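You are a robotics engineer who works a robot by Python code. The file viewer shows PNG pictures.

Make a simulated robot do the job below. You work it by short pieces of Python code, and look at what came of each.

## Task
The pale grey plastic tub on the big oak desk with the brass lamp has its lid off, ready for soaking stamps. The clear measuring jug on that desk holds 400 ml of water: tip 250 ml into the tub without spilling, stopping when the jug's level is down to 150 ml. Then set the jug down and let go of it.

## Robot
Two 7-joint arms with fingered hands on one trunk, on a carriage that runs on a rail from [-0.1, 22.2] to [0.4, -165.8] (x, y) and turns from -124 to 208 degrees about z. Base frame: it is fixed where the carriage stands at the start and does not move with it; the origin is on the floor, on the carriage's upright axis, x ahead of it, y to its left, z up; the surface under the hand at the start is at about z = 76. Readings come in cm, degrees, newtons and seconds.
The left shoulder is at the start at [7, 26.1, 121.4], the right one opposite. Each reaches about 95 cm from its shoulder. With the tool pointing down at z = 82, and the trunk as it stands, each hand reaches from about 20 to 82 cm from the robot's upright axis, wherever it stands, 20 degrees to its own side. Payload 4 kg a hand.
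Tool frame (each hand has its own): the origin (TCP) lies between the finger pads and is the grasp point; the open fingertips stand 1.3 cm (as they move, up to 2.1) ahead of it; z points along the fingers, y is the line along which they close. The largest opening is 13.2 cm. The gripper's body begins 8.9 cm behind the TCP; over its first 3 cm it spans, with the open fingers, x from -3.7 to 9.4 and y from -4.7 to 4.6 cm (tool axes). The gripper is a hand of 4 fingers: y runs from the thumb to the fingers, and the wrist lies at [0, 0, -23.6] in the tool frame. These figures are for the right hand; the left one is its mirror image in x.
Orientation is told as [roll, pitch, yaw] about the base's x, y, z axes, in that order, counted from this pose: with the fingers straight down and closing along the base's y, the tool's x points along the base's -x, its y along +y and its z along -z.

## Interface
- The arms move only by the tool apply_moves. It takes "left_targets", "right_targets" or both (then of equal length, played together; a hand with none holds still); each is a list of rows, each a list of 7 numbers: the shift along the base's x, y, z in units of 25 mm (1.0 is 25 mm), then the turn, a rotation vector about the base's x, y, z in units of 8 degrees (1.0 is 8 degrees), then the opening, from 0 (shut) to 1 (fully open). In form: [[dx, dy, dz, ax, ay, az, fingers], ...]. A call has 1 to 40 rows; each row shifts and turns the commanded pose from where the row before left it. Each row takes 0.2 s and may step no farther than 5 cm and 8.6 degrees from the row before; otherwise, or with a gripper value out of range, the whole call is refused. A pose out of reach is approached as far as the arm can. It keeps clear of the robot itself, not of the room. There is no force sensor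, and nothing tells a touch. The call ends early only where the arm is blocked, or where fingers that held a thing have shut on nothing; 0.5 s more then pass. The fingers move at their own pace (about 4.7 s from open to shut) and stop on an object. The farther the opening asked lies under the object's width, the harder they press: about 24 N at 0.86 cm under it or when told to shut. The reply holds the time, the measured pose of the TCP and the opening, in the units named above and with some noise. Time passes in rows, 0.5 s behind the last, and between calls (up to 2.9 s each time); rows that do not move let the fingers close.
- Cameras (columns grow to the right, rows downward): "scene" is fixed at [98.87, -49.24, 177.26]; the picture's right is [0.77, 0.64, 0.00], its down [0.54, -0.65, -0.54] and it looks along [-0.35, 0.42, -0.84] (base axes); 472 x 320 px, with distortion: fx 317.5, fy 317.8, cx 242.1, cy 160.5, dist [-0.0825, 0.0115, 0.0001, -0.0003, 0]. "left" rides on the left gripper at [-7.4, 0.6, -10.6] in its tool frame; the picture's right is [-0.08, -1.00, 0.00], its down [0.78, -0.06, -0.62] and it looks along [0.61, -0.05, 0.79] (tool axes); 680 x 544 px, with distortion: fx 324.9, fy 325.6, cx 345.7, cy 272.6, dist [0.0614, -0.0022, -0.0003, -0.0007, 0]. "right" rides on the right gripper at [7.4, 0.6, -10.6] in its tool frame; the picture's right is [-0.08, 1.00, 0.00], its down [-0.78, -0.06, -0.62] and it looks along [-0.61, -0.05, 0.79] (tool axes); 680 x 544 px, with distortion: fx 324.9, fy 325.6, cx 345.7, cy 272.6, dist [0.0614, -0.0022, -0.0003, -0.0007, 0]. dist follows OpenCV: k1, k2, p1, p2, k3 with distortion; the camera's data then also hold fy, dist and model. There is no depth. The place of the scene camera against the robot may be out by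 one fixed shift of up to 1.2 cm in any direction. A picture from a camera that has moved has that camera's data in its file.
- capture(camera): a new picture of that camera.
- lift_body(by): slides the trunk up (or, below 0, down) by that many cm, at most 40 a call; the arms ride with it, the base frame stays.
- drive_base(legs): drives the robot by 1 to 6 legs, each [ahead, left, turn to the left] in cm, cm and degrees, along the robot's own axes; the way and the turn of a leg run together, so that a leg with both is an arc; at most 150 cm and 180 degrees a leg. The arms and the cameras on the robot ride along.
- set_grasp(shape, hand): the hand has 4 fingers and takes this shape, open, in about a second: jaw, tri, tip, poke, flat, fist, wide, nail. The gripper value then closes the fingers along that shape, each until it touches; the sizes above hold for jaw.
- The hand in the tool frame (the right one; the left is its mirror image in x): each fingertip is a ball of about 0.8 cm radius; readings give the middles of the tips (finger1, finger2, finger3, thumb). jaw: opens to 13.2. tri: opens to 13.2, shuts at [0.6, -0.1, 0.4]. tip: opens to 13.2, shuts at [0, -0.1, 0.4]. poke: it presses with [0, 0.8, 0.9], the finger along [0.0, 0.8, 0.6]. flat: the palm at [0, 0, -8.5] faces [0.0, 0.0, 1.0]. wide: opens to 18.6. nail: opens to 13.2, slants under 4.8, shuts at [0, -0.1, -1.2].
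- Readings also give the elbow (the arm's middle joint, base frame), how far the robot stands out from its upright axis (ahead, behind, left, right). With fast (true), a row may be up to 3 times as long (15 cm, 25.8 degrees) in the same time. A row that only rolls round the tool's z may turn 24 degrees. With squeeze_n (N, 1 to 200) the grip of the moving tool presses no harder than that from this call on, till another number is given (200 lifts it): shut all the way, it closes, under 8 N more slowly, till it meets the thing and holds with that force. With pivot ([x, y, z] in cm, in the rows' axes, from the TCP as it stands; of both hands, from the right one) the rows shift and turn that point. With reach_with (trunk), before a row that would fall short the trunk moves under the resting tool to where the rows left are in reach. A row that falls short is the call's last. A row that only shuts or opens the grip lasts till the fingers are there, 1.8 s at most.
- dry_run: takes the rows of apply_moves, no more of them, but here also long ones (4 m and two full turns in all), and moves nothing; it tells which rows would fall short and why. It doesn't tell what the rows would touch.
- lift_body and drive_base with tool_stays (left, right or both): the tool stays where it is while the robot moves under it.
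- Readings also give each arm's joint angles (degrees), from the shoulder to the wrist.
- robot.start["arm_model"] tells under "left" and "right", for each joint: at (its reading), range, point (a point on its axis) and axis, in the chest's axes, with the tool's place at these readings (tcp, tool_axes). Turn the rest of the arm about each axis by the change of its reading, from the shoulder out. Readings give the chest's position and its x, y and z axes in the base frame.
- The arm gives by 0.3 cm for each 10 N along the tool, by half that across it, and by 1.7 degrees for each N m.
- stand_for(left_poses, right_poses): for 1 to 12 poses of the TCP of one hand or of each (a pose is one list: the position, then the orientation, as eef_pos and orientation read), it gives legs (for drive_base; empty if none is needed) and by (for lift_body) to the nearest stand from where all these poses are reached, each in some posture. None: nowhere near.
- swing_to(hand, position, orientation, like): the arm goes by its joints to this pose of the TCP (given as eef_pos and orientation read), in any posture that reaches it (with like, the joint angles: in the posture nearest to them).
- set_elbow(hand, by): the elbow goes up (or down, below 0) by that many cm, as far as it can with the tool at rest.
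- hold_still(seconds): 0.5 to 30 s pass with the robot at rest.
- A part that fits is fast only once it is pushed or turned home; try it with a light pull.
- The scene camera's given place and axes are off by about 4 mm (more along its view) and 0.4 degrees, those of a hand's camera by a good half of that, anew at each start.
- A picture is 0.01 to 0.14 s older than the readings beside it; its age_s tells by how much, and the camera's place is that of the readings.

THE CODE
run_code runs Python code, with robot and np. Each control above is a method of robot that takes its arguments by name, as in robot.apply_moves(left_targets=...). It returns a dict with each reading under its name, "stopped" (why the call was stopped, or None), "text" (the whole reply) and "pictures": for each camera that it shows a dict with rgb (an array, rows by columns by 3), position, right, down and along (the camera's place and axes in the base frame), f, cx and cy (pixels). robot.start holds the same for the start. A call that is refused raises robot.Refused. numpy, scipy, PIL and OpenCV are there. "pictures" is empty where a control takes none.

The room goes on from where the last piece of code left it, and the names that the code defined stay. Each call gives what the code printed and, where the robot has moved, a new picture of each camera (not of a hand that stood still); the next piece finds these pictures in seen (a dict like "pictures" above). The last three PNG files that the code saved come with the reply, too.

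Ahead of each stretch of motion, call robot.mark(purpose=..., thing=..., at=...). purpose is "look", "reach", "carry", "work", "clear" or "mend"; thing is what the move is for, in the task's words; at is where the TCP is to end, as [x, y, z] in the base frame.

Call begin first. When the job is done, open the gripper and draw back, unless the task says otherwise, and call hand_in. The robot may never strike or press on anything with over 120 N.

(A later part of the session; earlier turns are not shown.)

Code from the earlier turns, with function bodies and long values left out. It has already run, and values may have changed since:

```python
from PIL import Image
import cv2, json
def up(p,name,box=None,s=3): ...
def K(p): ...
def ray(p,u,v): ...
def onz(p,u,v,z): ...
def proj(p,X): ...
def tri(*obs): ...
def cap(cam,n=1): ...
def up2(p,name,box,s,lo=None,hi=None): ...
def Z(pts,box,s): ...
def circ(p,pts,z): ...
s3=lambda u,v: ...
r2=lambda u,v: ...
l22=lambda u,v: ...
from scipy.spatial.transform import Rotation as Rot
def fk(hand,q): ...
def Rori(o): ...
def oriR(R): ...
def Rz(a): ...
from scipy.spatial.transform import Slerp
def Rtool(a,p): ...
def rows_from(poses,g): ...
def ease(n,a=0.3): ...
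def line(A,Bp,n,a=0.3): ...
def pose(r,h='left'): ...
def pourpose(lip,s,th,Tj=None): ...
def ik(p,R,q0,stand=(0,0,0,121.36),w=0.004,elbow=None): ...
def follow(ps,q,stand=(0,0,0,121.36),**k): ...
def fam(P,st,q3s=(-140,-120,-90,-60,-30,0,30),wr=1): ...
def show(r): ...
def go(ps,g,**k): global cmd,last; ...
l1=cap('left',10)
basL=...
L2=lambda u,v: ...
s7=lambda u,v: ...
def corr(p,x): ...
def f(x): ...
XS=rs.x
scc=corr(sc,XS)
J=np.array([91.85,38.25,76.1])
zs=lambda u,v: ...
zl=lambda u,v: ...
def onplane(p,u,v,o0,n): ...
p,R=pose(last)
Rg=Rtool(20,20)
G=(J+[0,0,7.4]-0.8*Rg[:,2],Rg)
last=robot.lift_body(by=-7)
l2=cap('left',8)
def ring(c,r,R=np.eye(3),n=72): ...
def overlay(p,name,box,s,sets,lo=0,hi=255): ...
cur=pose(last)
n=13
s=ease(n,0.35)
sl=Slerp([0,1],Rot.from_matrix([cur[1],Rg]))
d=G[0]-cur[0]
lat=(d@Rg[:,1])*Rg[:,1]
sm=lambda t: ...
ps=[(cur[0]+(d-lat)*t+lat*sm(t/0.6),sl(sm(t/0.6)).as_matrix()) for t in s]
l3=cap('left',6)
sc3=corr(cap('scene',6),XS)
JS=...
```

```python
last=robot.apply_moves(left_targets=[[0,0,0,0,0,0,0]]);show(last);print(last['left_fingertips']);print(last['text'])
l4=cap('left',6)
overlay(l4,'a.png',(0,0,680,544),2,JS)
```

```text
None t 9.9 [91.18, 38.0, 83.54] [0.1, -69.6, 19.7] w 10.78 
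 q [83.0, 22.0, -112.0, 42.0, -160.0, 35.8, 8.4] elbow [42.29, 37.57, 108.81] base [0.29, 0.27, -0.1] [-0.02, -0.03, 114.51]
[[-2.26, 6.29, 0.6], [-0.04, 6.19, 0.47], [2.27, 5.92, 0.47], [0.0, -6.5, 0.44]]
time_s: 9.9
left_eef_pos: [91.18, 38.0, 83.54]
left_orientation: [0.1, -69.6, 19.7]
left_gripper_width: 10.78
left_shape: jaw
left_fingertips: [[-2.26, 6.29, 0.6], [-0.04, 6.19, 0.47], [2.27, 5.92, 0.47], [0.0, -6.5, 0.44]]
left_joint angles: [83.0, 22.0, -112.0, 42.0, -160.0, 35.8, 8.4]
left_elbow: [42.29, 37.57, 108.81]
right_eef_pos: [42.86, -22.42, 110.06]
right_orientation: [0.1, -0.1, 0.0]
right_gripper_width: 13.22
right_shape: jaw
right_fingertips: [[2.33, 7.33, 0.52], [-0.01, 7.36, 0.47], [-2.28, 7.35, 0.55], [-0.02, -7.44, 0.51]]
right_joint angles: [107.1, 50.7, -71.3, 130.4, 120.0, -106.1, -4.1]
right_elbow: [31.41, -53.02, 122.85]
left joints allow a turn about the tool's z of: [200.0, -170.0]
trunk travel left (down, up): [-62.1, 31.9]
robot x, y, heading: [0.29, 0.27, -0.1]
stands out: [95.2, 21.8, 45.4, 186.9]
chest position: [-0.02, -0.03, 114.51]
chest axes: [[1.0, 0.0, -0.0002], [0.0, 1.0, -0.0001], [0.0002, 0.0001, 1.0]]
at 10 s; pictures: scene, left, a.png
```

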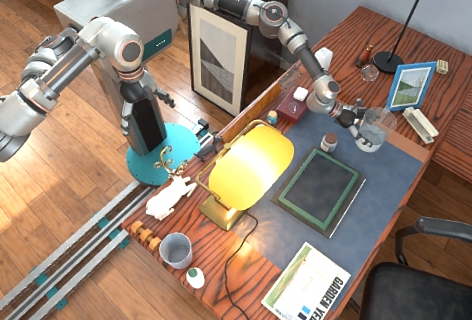

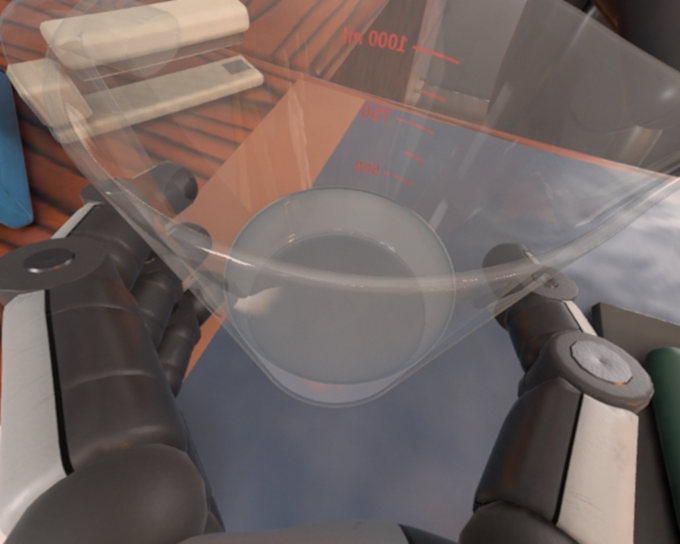

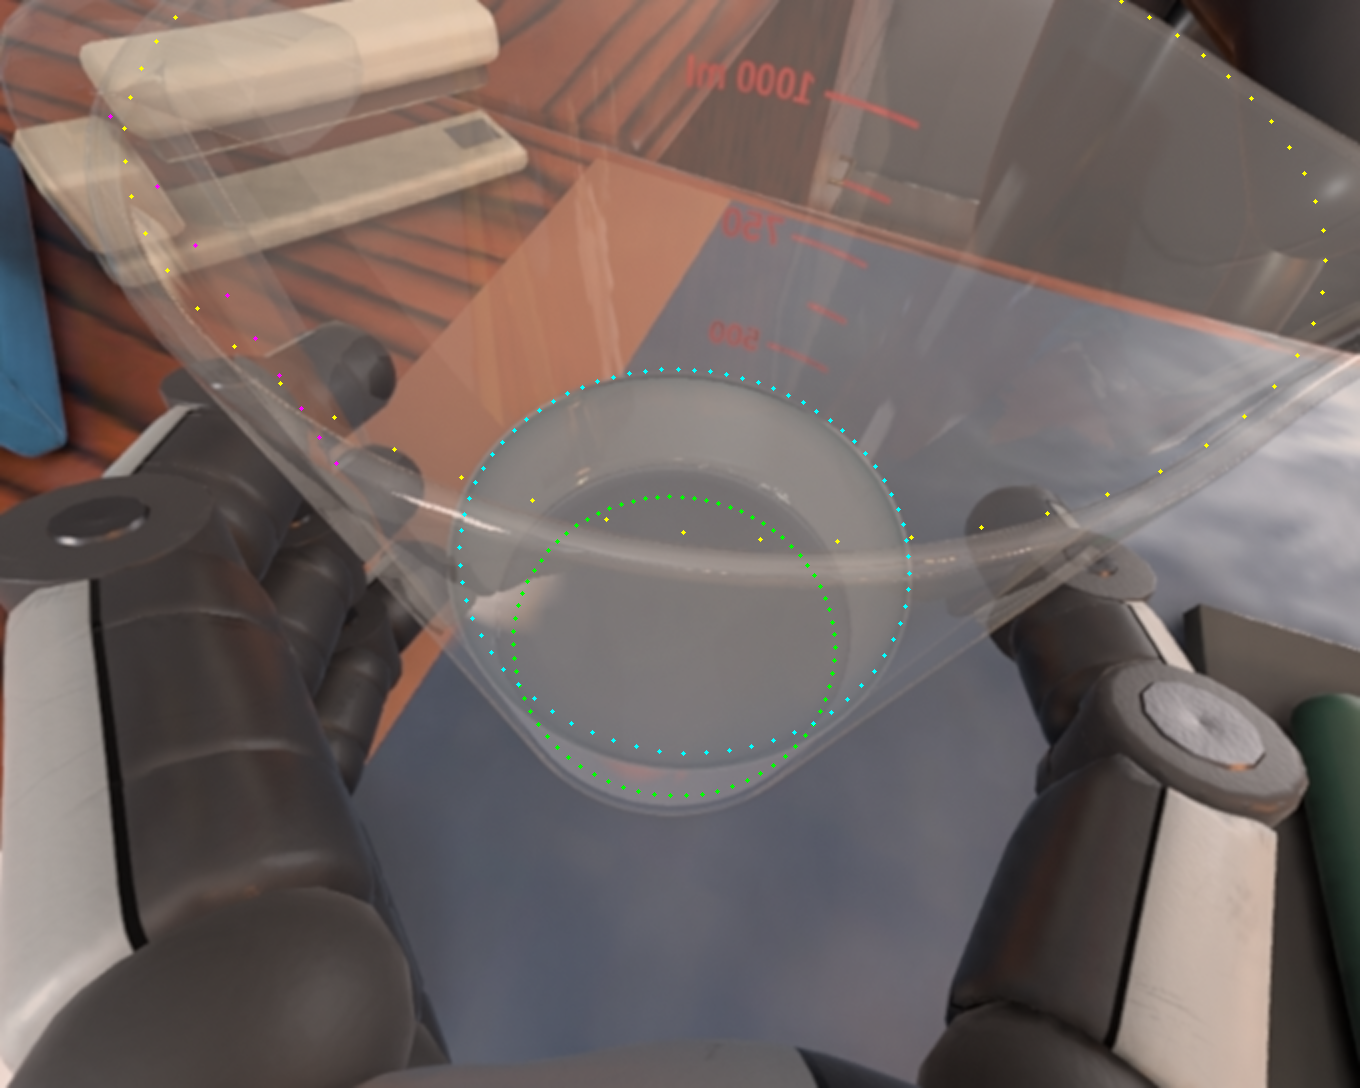

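```python
Gm=pose(last)
J=np.array([91.8,38.2,76.1]);SP=-83.
Rj=Rz(SP); T_in_j=(Rj.T@(Gm[0]-J),Rj.T@Gm[1]); LIP=np.array([7.1,0,14.2])
TUB=np.array([66.75,-41.2,85.1])
CAR=(np.array([53,55,113.]),Rtool(62,20))
PP=[pourpose([x,-41.3,z],2,th) for th,x,z in [(0,63,101),(30,63.5,96),(55,64.3,90.5),(75,64.5,88),(82,64.5,87.5)]]
for p,R in PP: print(p,oriR(R),'wrist',p-23.6*R[:,2],'cam',p+R@[-7.4,.6,-10.6])
UP=(G[0]+[0,0,6],G[1])
path0=line(G,UP,3)+line(UP,CAR,8)[1:]
qc,e,pts=follow(path0,np.array(last['left_joint angles']));print(qc,e,pts[3],pts[5])
for st in [(0,-100,0,114.4),(0,-108,0,114.4),(0,-115,0,114.4),(0,-120,0,114.4),(0,-112,-15,114.4),(0,-120,-15,114.4)]:
    rel=lambda P:(Rz(st[2]).T@(P[0]-[st[0],st[1],0]),Rz(st[2]).T@P[1])
    ps=line(CAR,rel(PP[0]),8)
    for a,b in zip(PP[:-1],PP[1:]): ps+=line(rel(a),rel(b),3)[1:]
    q,e,pts=follow(ps,qc,(0,0,0,114.4)); pts=pts@Rz(st[2]).T+[st[0],st[1],0]
    print(st,q.round(),round(e,2),pts[3])
    print('   ',robot.dry_run(left_targets=rows_from(path0+ps[1:],0))['text'][:260].split('left fingertips')[0])
robot.mark(purpose='carry',thing='clear measuring jug',at=[float(x) for x in PP[0][0]])
r=go(line(G,UP,6),0);print(last['left_fingertips'])
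l5=cap('left',6)
def jugpose(r=None):
    p,R=pose(r or last);Rj=R@T_in_j[1].T;return p-Rj@T_in_j[0],Rj
def jugsets(r=None):
    o,R=jugpose(r);return [(ring(o,4.8,R),(0,255,0)),(ring(o+R@[0,0,5.45],5.08,R),(0,255,255)),(ring(o+R@[0,0,14.35],5.92,R),(255,255,0)),(np.array([o+R@[-9.3,0,z] for z in range(4,13)]+[o+R@LIP]),(255,0,255))]
overlay(l5,'a.png',(0,0,680,544),2,jugsets())
```

```text
[ 56.05 -42.18  94.24] [  0.1 -69.6 104.7] wrist [ 61.7  -63.57 102.47] cam [ 57.35 -49.45 104.87]
[ 54.11 -42.27  93.63] [ 67.92 -58.21  42.21] wrist [ 63.21 -63.53  98.31] cam [ 60.58 -49.35 102.32]
[ 54.79 -42.27  92.34] [ 87.87 -36.9   27.16] wrist [ 65.09 -63.5   93.04] cam [ 64.35 -49.25  97.58]
[ 56.19 -42.23  92.99] [ 96.69 -18.46  23.01] wrist [ 66.15 -63.47  90.38] cam [ 66.98 -49.16  94.73]
[ 56.86 -42.21  93.47] [ 99.25 -11.91  22.34] wrist [ 66.44 -63.46  89.76] cam [ 67.78 -49.13  93.91]
[ 124.43   68.69 -120.65  122.15 -145.99  108.59   12.37] 0.004326101344555427 [ 21.14  59.83 129.12] [ 42.57  35.4  121.08]
(0, -100, 0, 114.4) [  88.   20. -147.   36. -121.  115.  -46.] 3.01 [ 42.4  -62.57 110.36]
    left hand would fall short: row 25, 26, 27, 28, 29, 30, 31 (row 25: joint 3, 6 at its end (1 is at the shoulder); short by 0.3 cm and 8.0 degrees; another posture of the arm reaches the last pose; with reach_with the robot looks for a place from which the rows
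(0, -108, 0, 114.4) [  88.   29. -141.   39. -132.  114.  -47.] 0.0 [ 40.56 -65.85 110.67]
    every row is in reach

(0, -115, 0, 114.4) [  82.   31. -132.   27. -142.  105.  -54.] 0.0 [ 39.52 -71.67 107.82]
    every row is in reach

(0, -120, 0, 114.4) [  74.   28. -108.    7. -164.   94.  -62.] 0.36 [ 39.66 -78.78 104.29]
    left hand would fall short: row 30, 31 (row 30: joint 5 at its end (1 is at the shoulder); short by 0.5 cm and 3.0 degrees; another posture of the arm reaches the last pose; with reach_with the robot looks for a place from which the rows are in reach)
left fin
(0, -112, -15, 114.4) [  95.   55. -147.   54. -133.  113.  -40.] 0.0 [ 43.27 -65.98 113.64]
    every row is in reach

(0, -120, -15, 114.4) [  87.   57. -141.   39. -138.  102.  -47.] 0.0 [ 42.37 -73.09 110.82]
    every row is in reach

None t 12.1 [90.98, 38.03, 89.64] [-0.3, -69.6, 19.9] w 10.71 
 q [89.4, 26.3, -111.8, 50.1, -154.4, 39.3, 2.5] elbow [41.7, 39.95, 112.73] base [0.29, 0.27, -0.1] [0.01, 0.11, 114.39]
[[-2.26, 6.29, 0.6], [-0.04, 6.19, 0.47], [2.27, 5.92, 0.47], [0.0, -6.5, 0.44]]
at 12 s; pictures: scene, left, a.png
```

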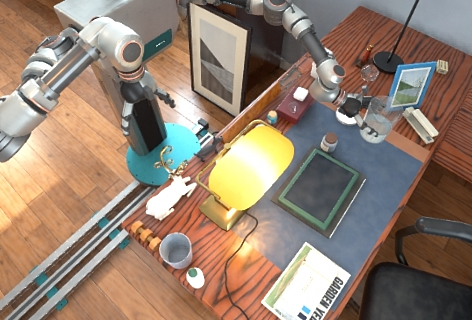

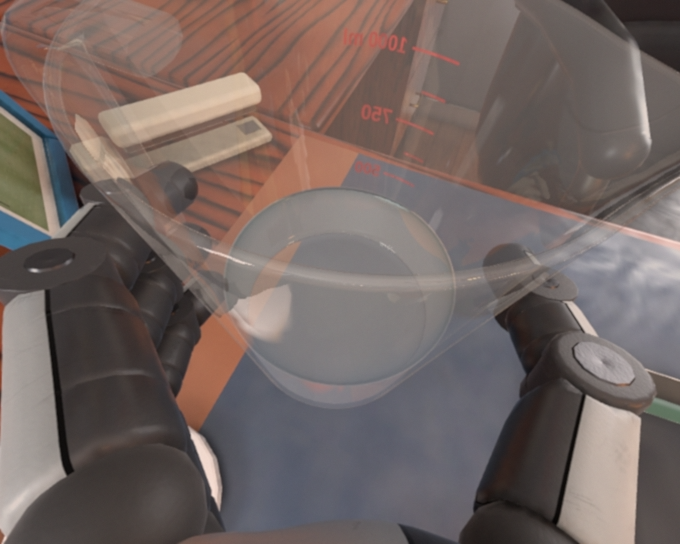

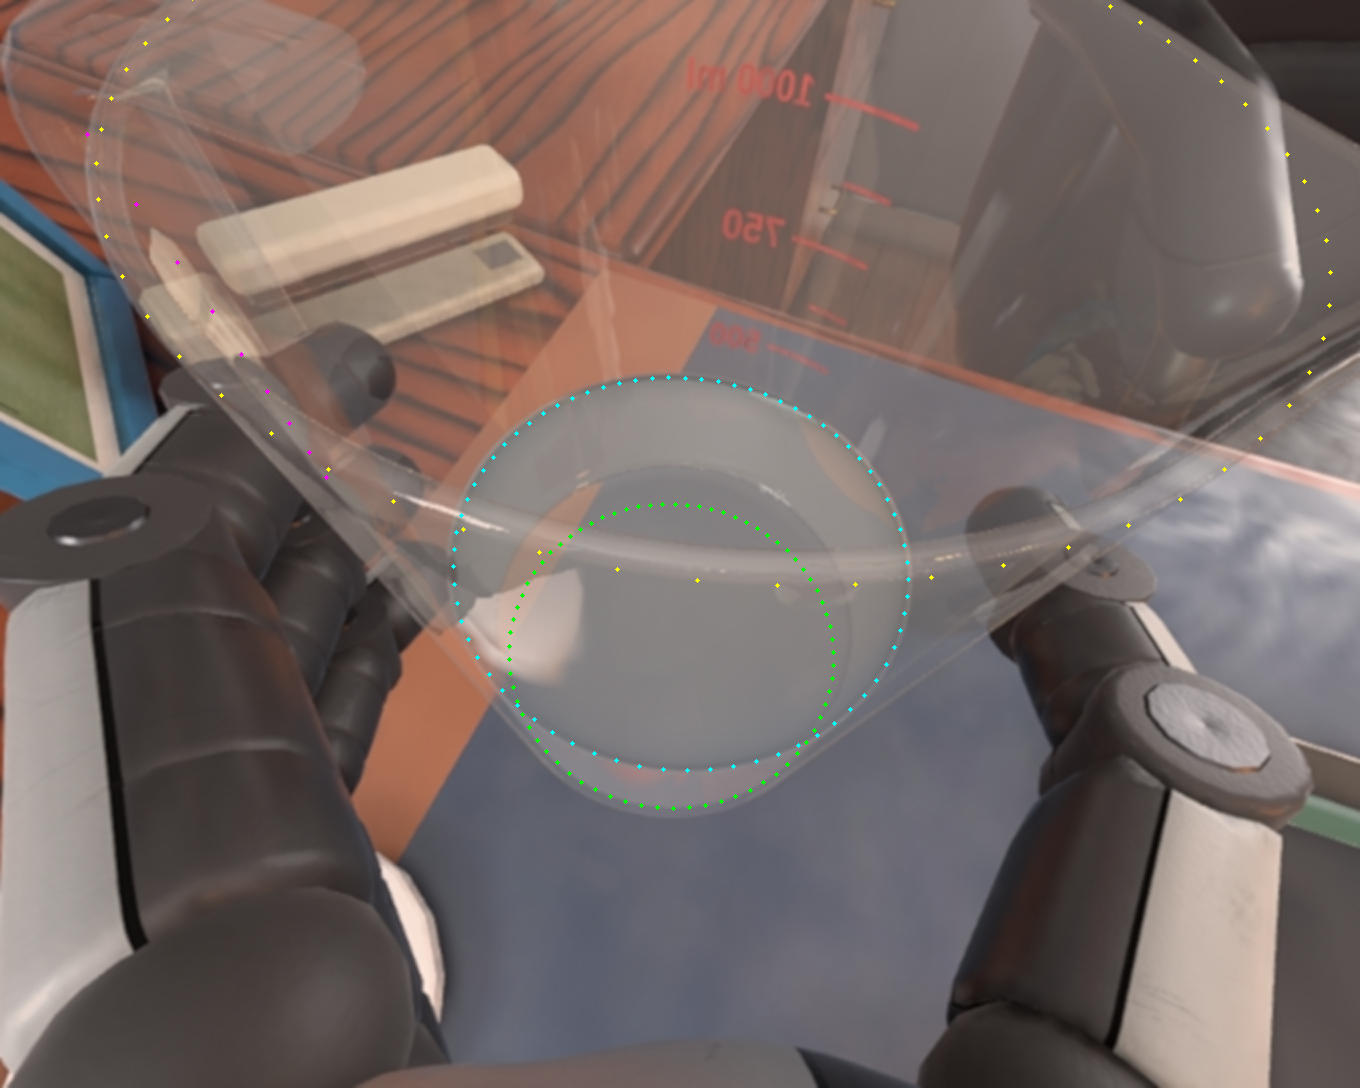

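```python
r=go(line(cmd,CAR,18,0.35),0)
assert r['stopped'] is None and np.linalg.norm(pose(r)[0]-CAR[0])<1
l6=cap('left',3)
last=robot.drive_base(legs=[[0,-75,0]]);show(last)
l7=cap('left',4);sc7=corr(cap('scene',6),XS);r7=cap('right',2)
overlay(sc7,'a.png',(0,60,300,320),4,jugsets()+[(ring(TUB,4.6),(255,0,0))])
overlay(l7,'b.png',(0,0,680,544),2,jugsets()+[(ring(TUB,4.6),(255,0,0))])
```

```text
None t 16.1 [52.88, 55.32, 112.94] [-0.2, -69.8, 62.1] w 10.7 
 q [130.2, 69.7, -114.9, 120.5, -142.1, 110.7, 2.7] elbow [19.52, 59.92, 123.73] base [0.29, 0.27, -0.1] [0.04, 0.07, 114.39]
None t 20.5 [53.02, -20.03, 112.76] [-0.2, -69.8, 62.2] w 10.7 
 q [130.2, 69.6, -114.9, 120.5, -142.1, 110.8, 2.7] elbow [19.78, -15.1, 123.39] base [0.23, -75.0, 0.3] [0.23, -75.18, 114.41]
at 21 s; pictures: scene, right, left, a.png, b.png
```

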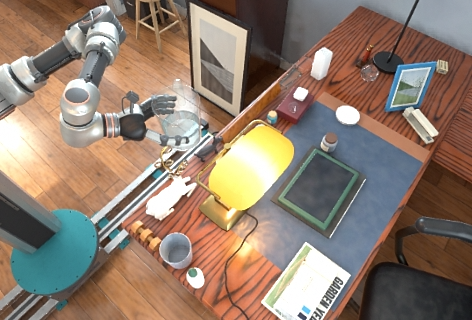

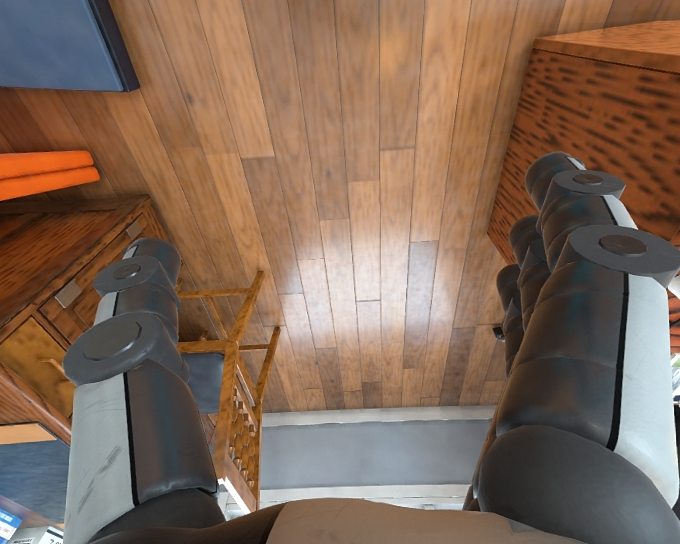

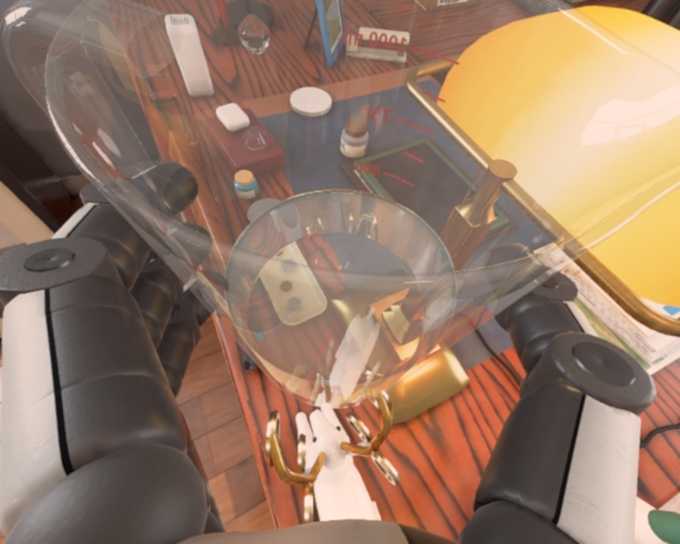

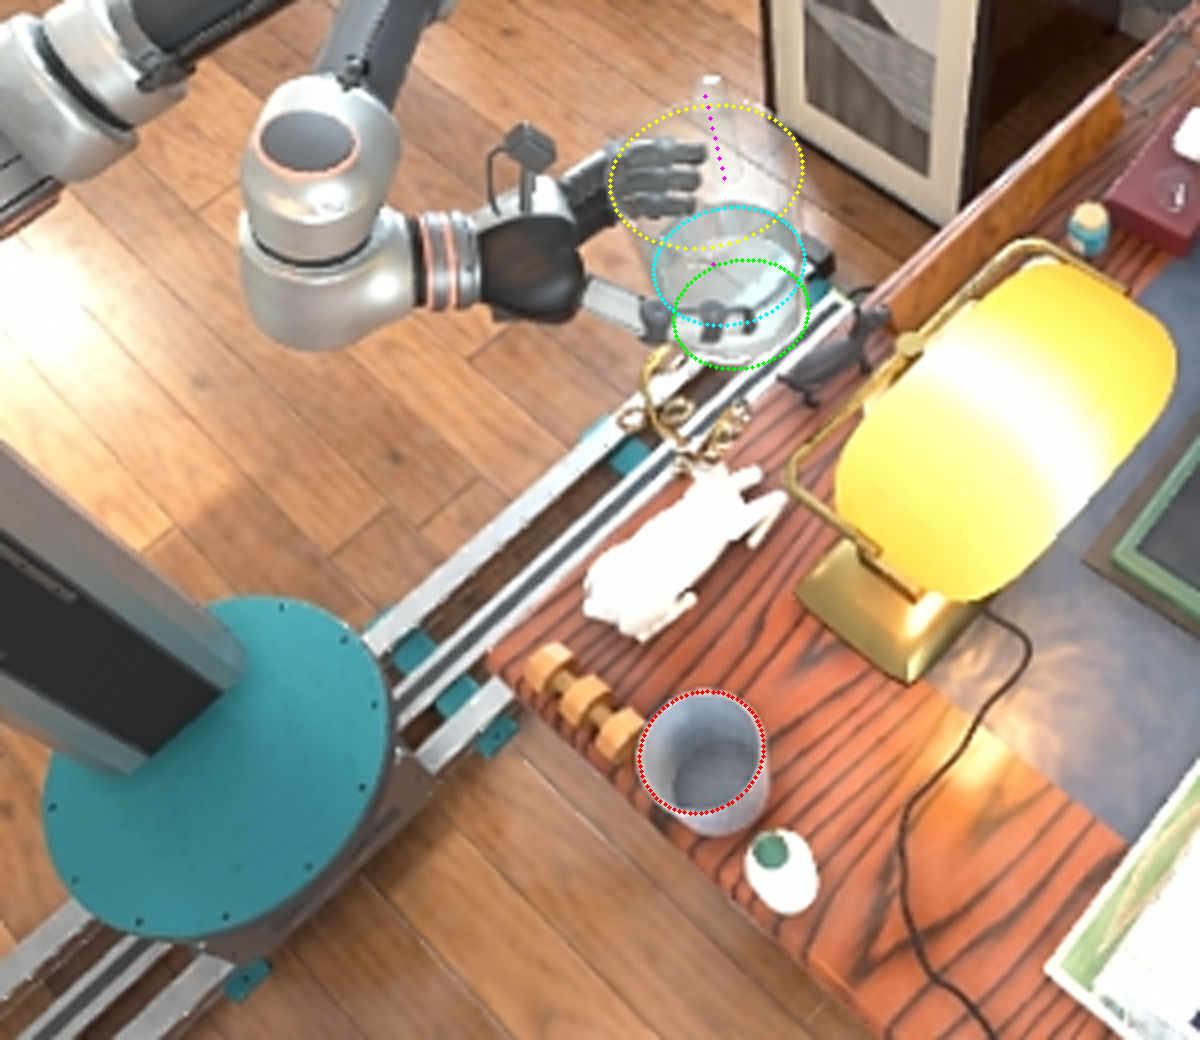

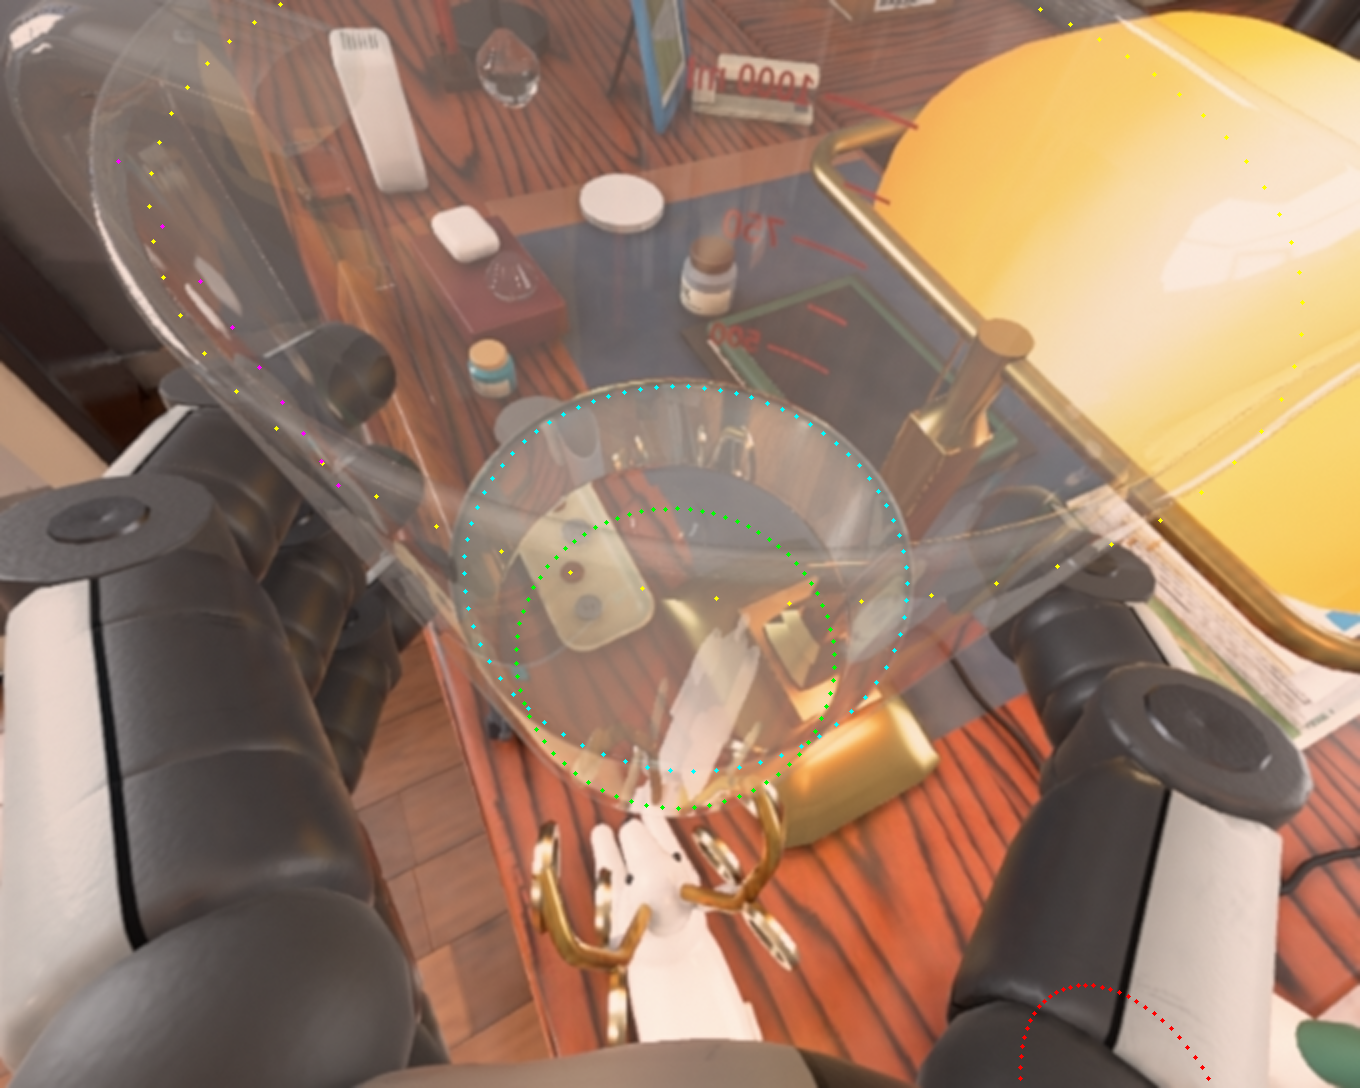

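```python
print([onz(r7,u,v,0) for u,v in [(140,88),(150,195),(262,272)]])
last=robot.drive_base(legs=[[0,-38.5,0]]);show(last)
l8=cap('left',6);sc8=corr(cap('scene',8),XS)
overlay(sc8,'a.png',(0,120,240,320),5,jugsets()+[(ring(TUB,4.6),(255,0,0))])
overlay(l8,'b.png',(0,0,680,544),2,jugsets()+[(ring(TUB,4.6),(255,0,0))])
```

```text
[array([  50.75, -163.82,    0.  ]), array([  85.86, -177.36,    0.  ]), array([ 126.41, -143.39,    0.  ])]
None t 23.6 [53.18, -58.4, 112.94] [-0.3, -69.8, 62.1] w 10.7 
 q [130.2, 69.6, -114.9, 120.5, -142.1, 110.8, 2.7] elbow [20.18, -53.52, 123.34] base [0.17, -113.63, -0.0] [0.19, -113.34, 114.34]
at 24 s; pictures: scene, right, left, a.png, b.png
```

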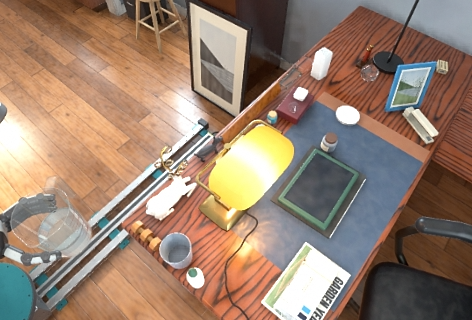

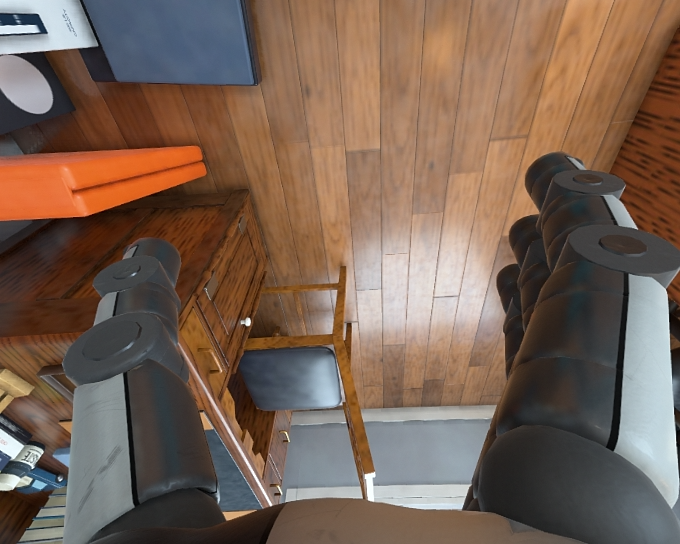

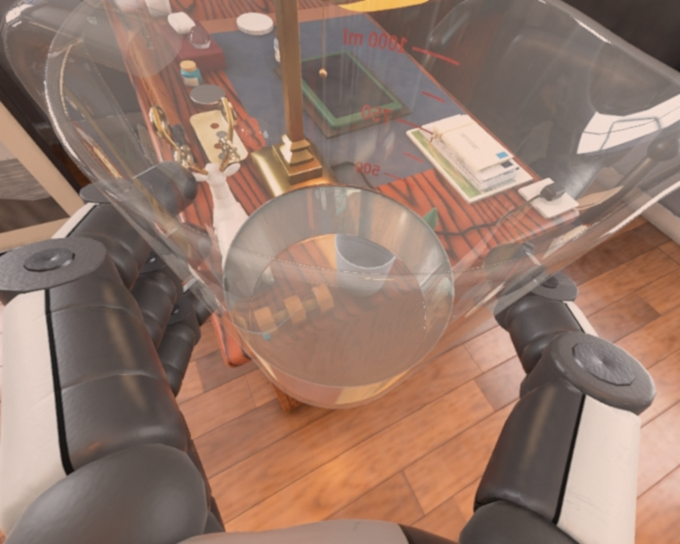

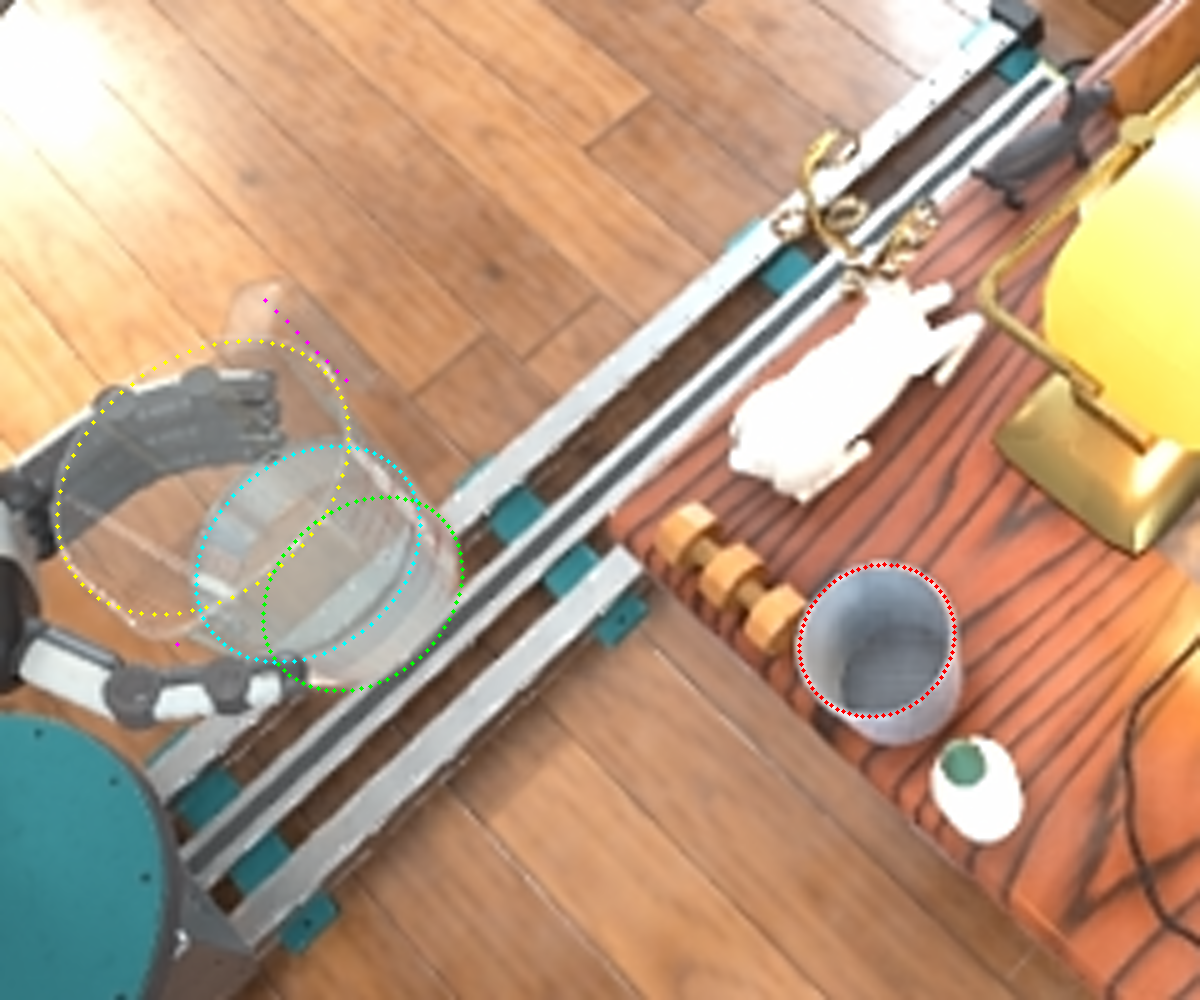

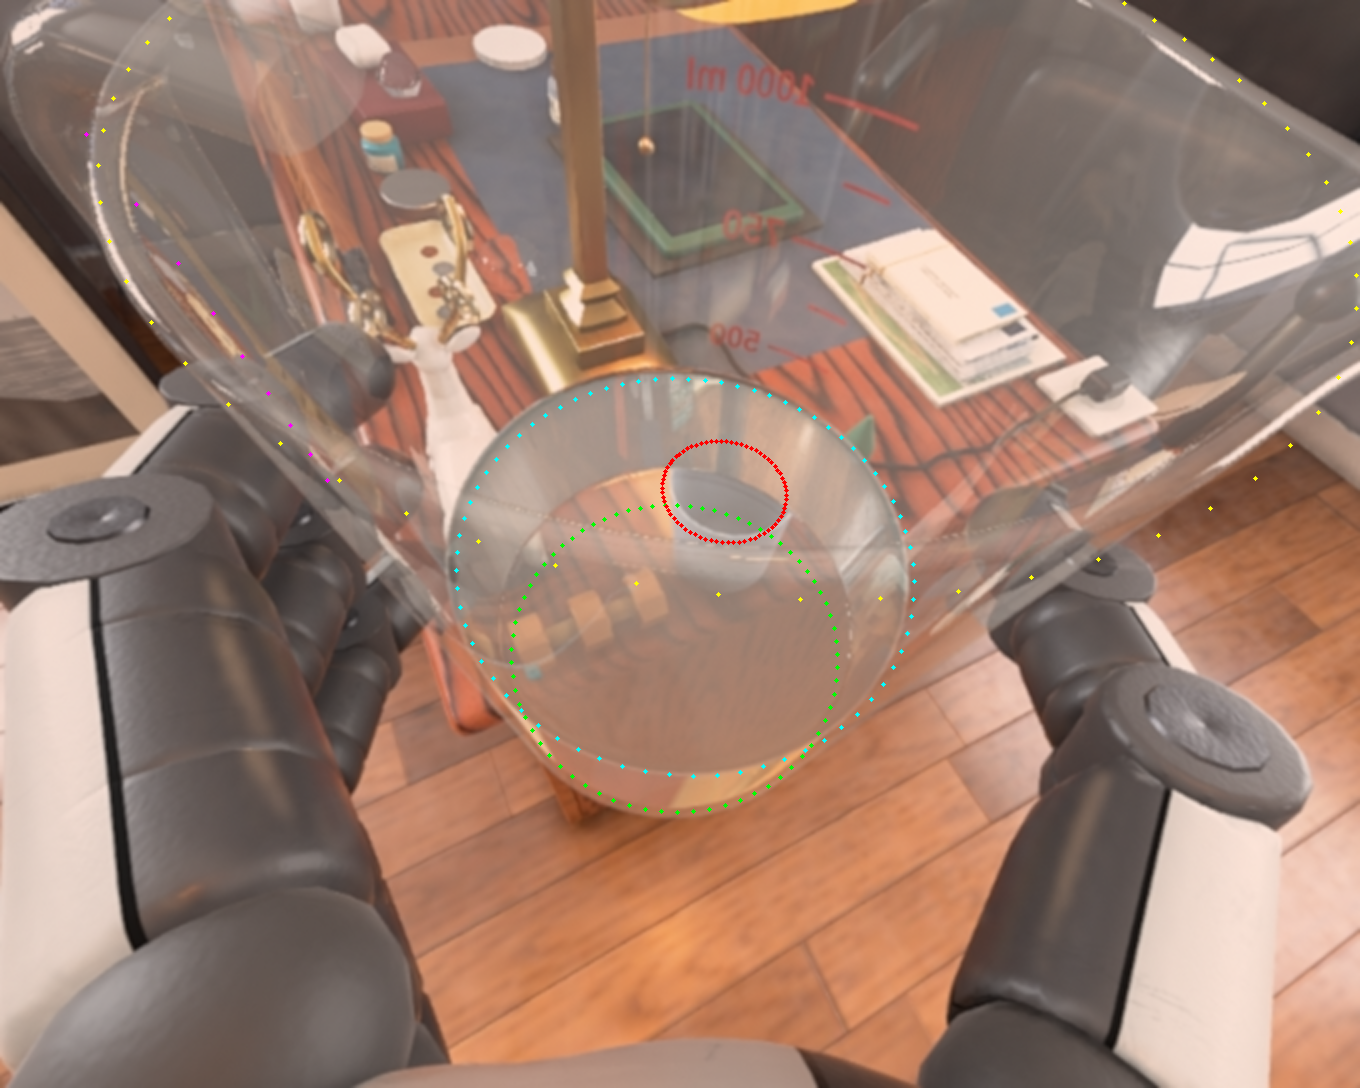

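```python
up2(l4,'a.png',(200,160,480,430),5,70,160)
avg=dict(l5);avg['rgbf']=(l4['rgbf']+l5['rgbf']+l6['rgbf']+l7['rgbf']+l8['rgbf'])/5
up2(avg,'b.png',(0,0,680,544),2,50,190)
up2(sc8,'c.png',(0,165,105,270),12,60,255)
```

```text
at 24 s; pictures: a.png, b.png, c.png
```

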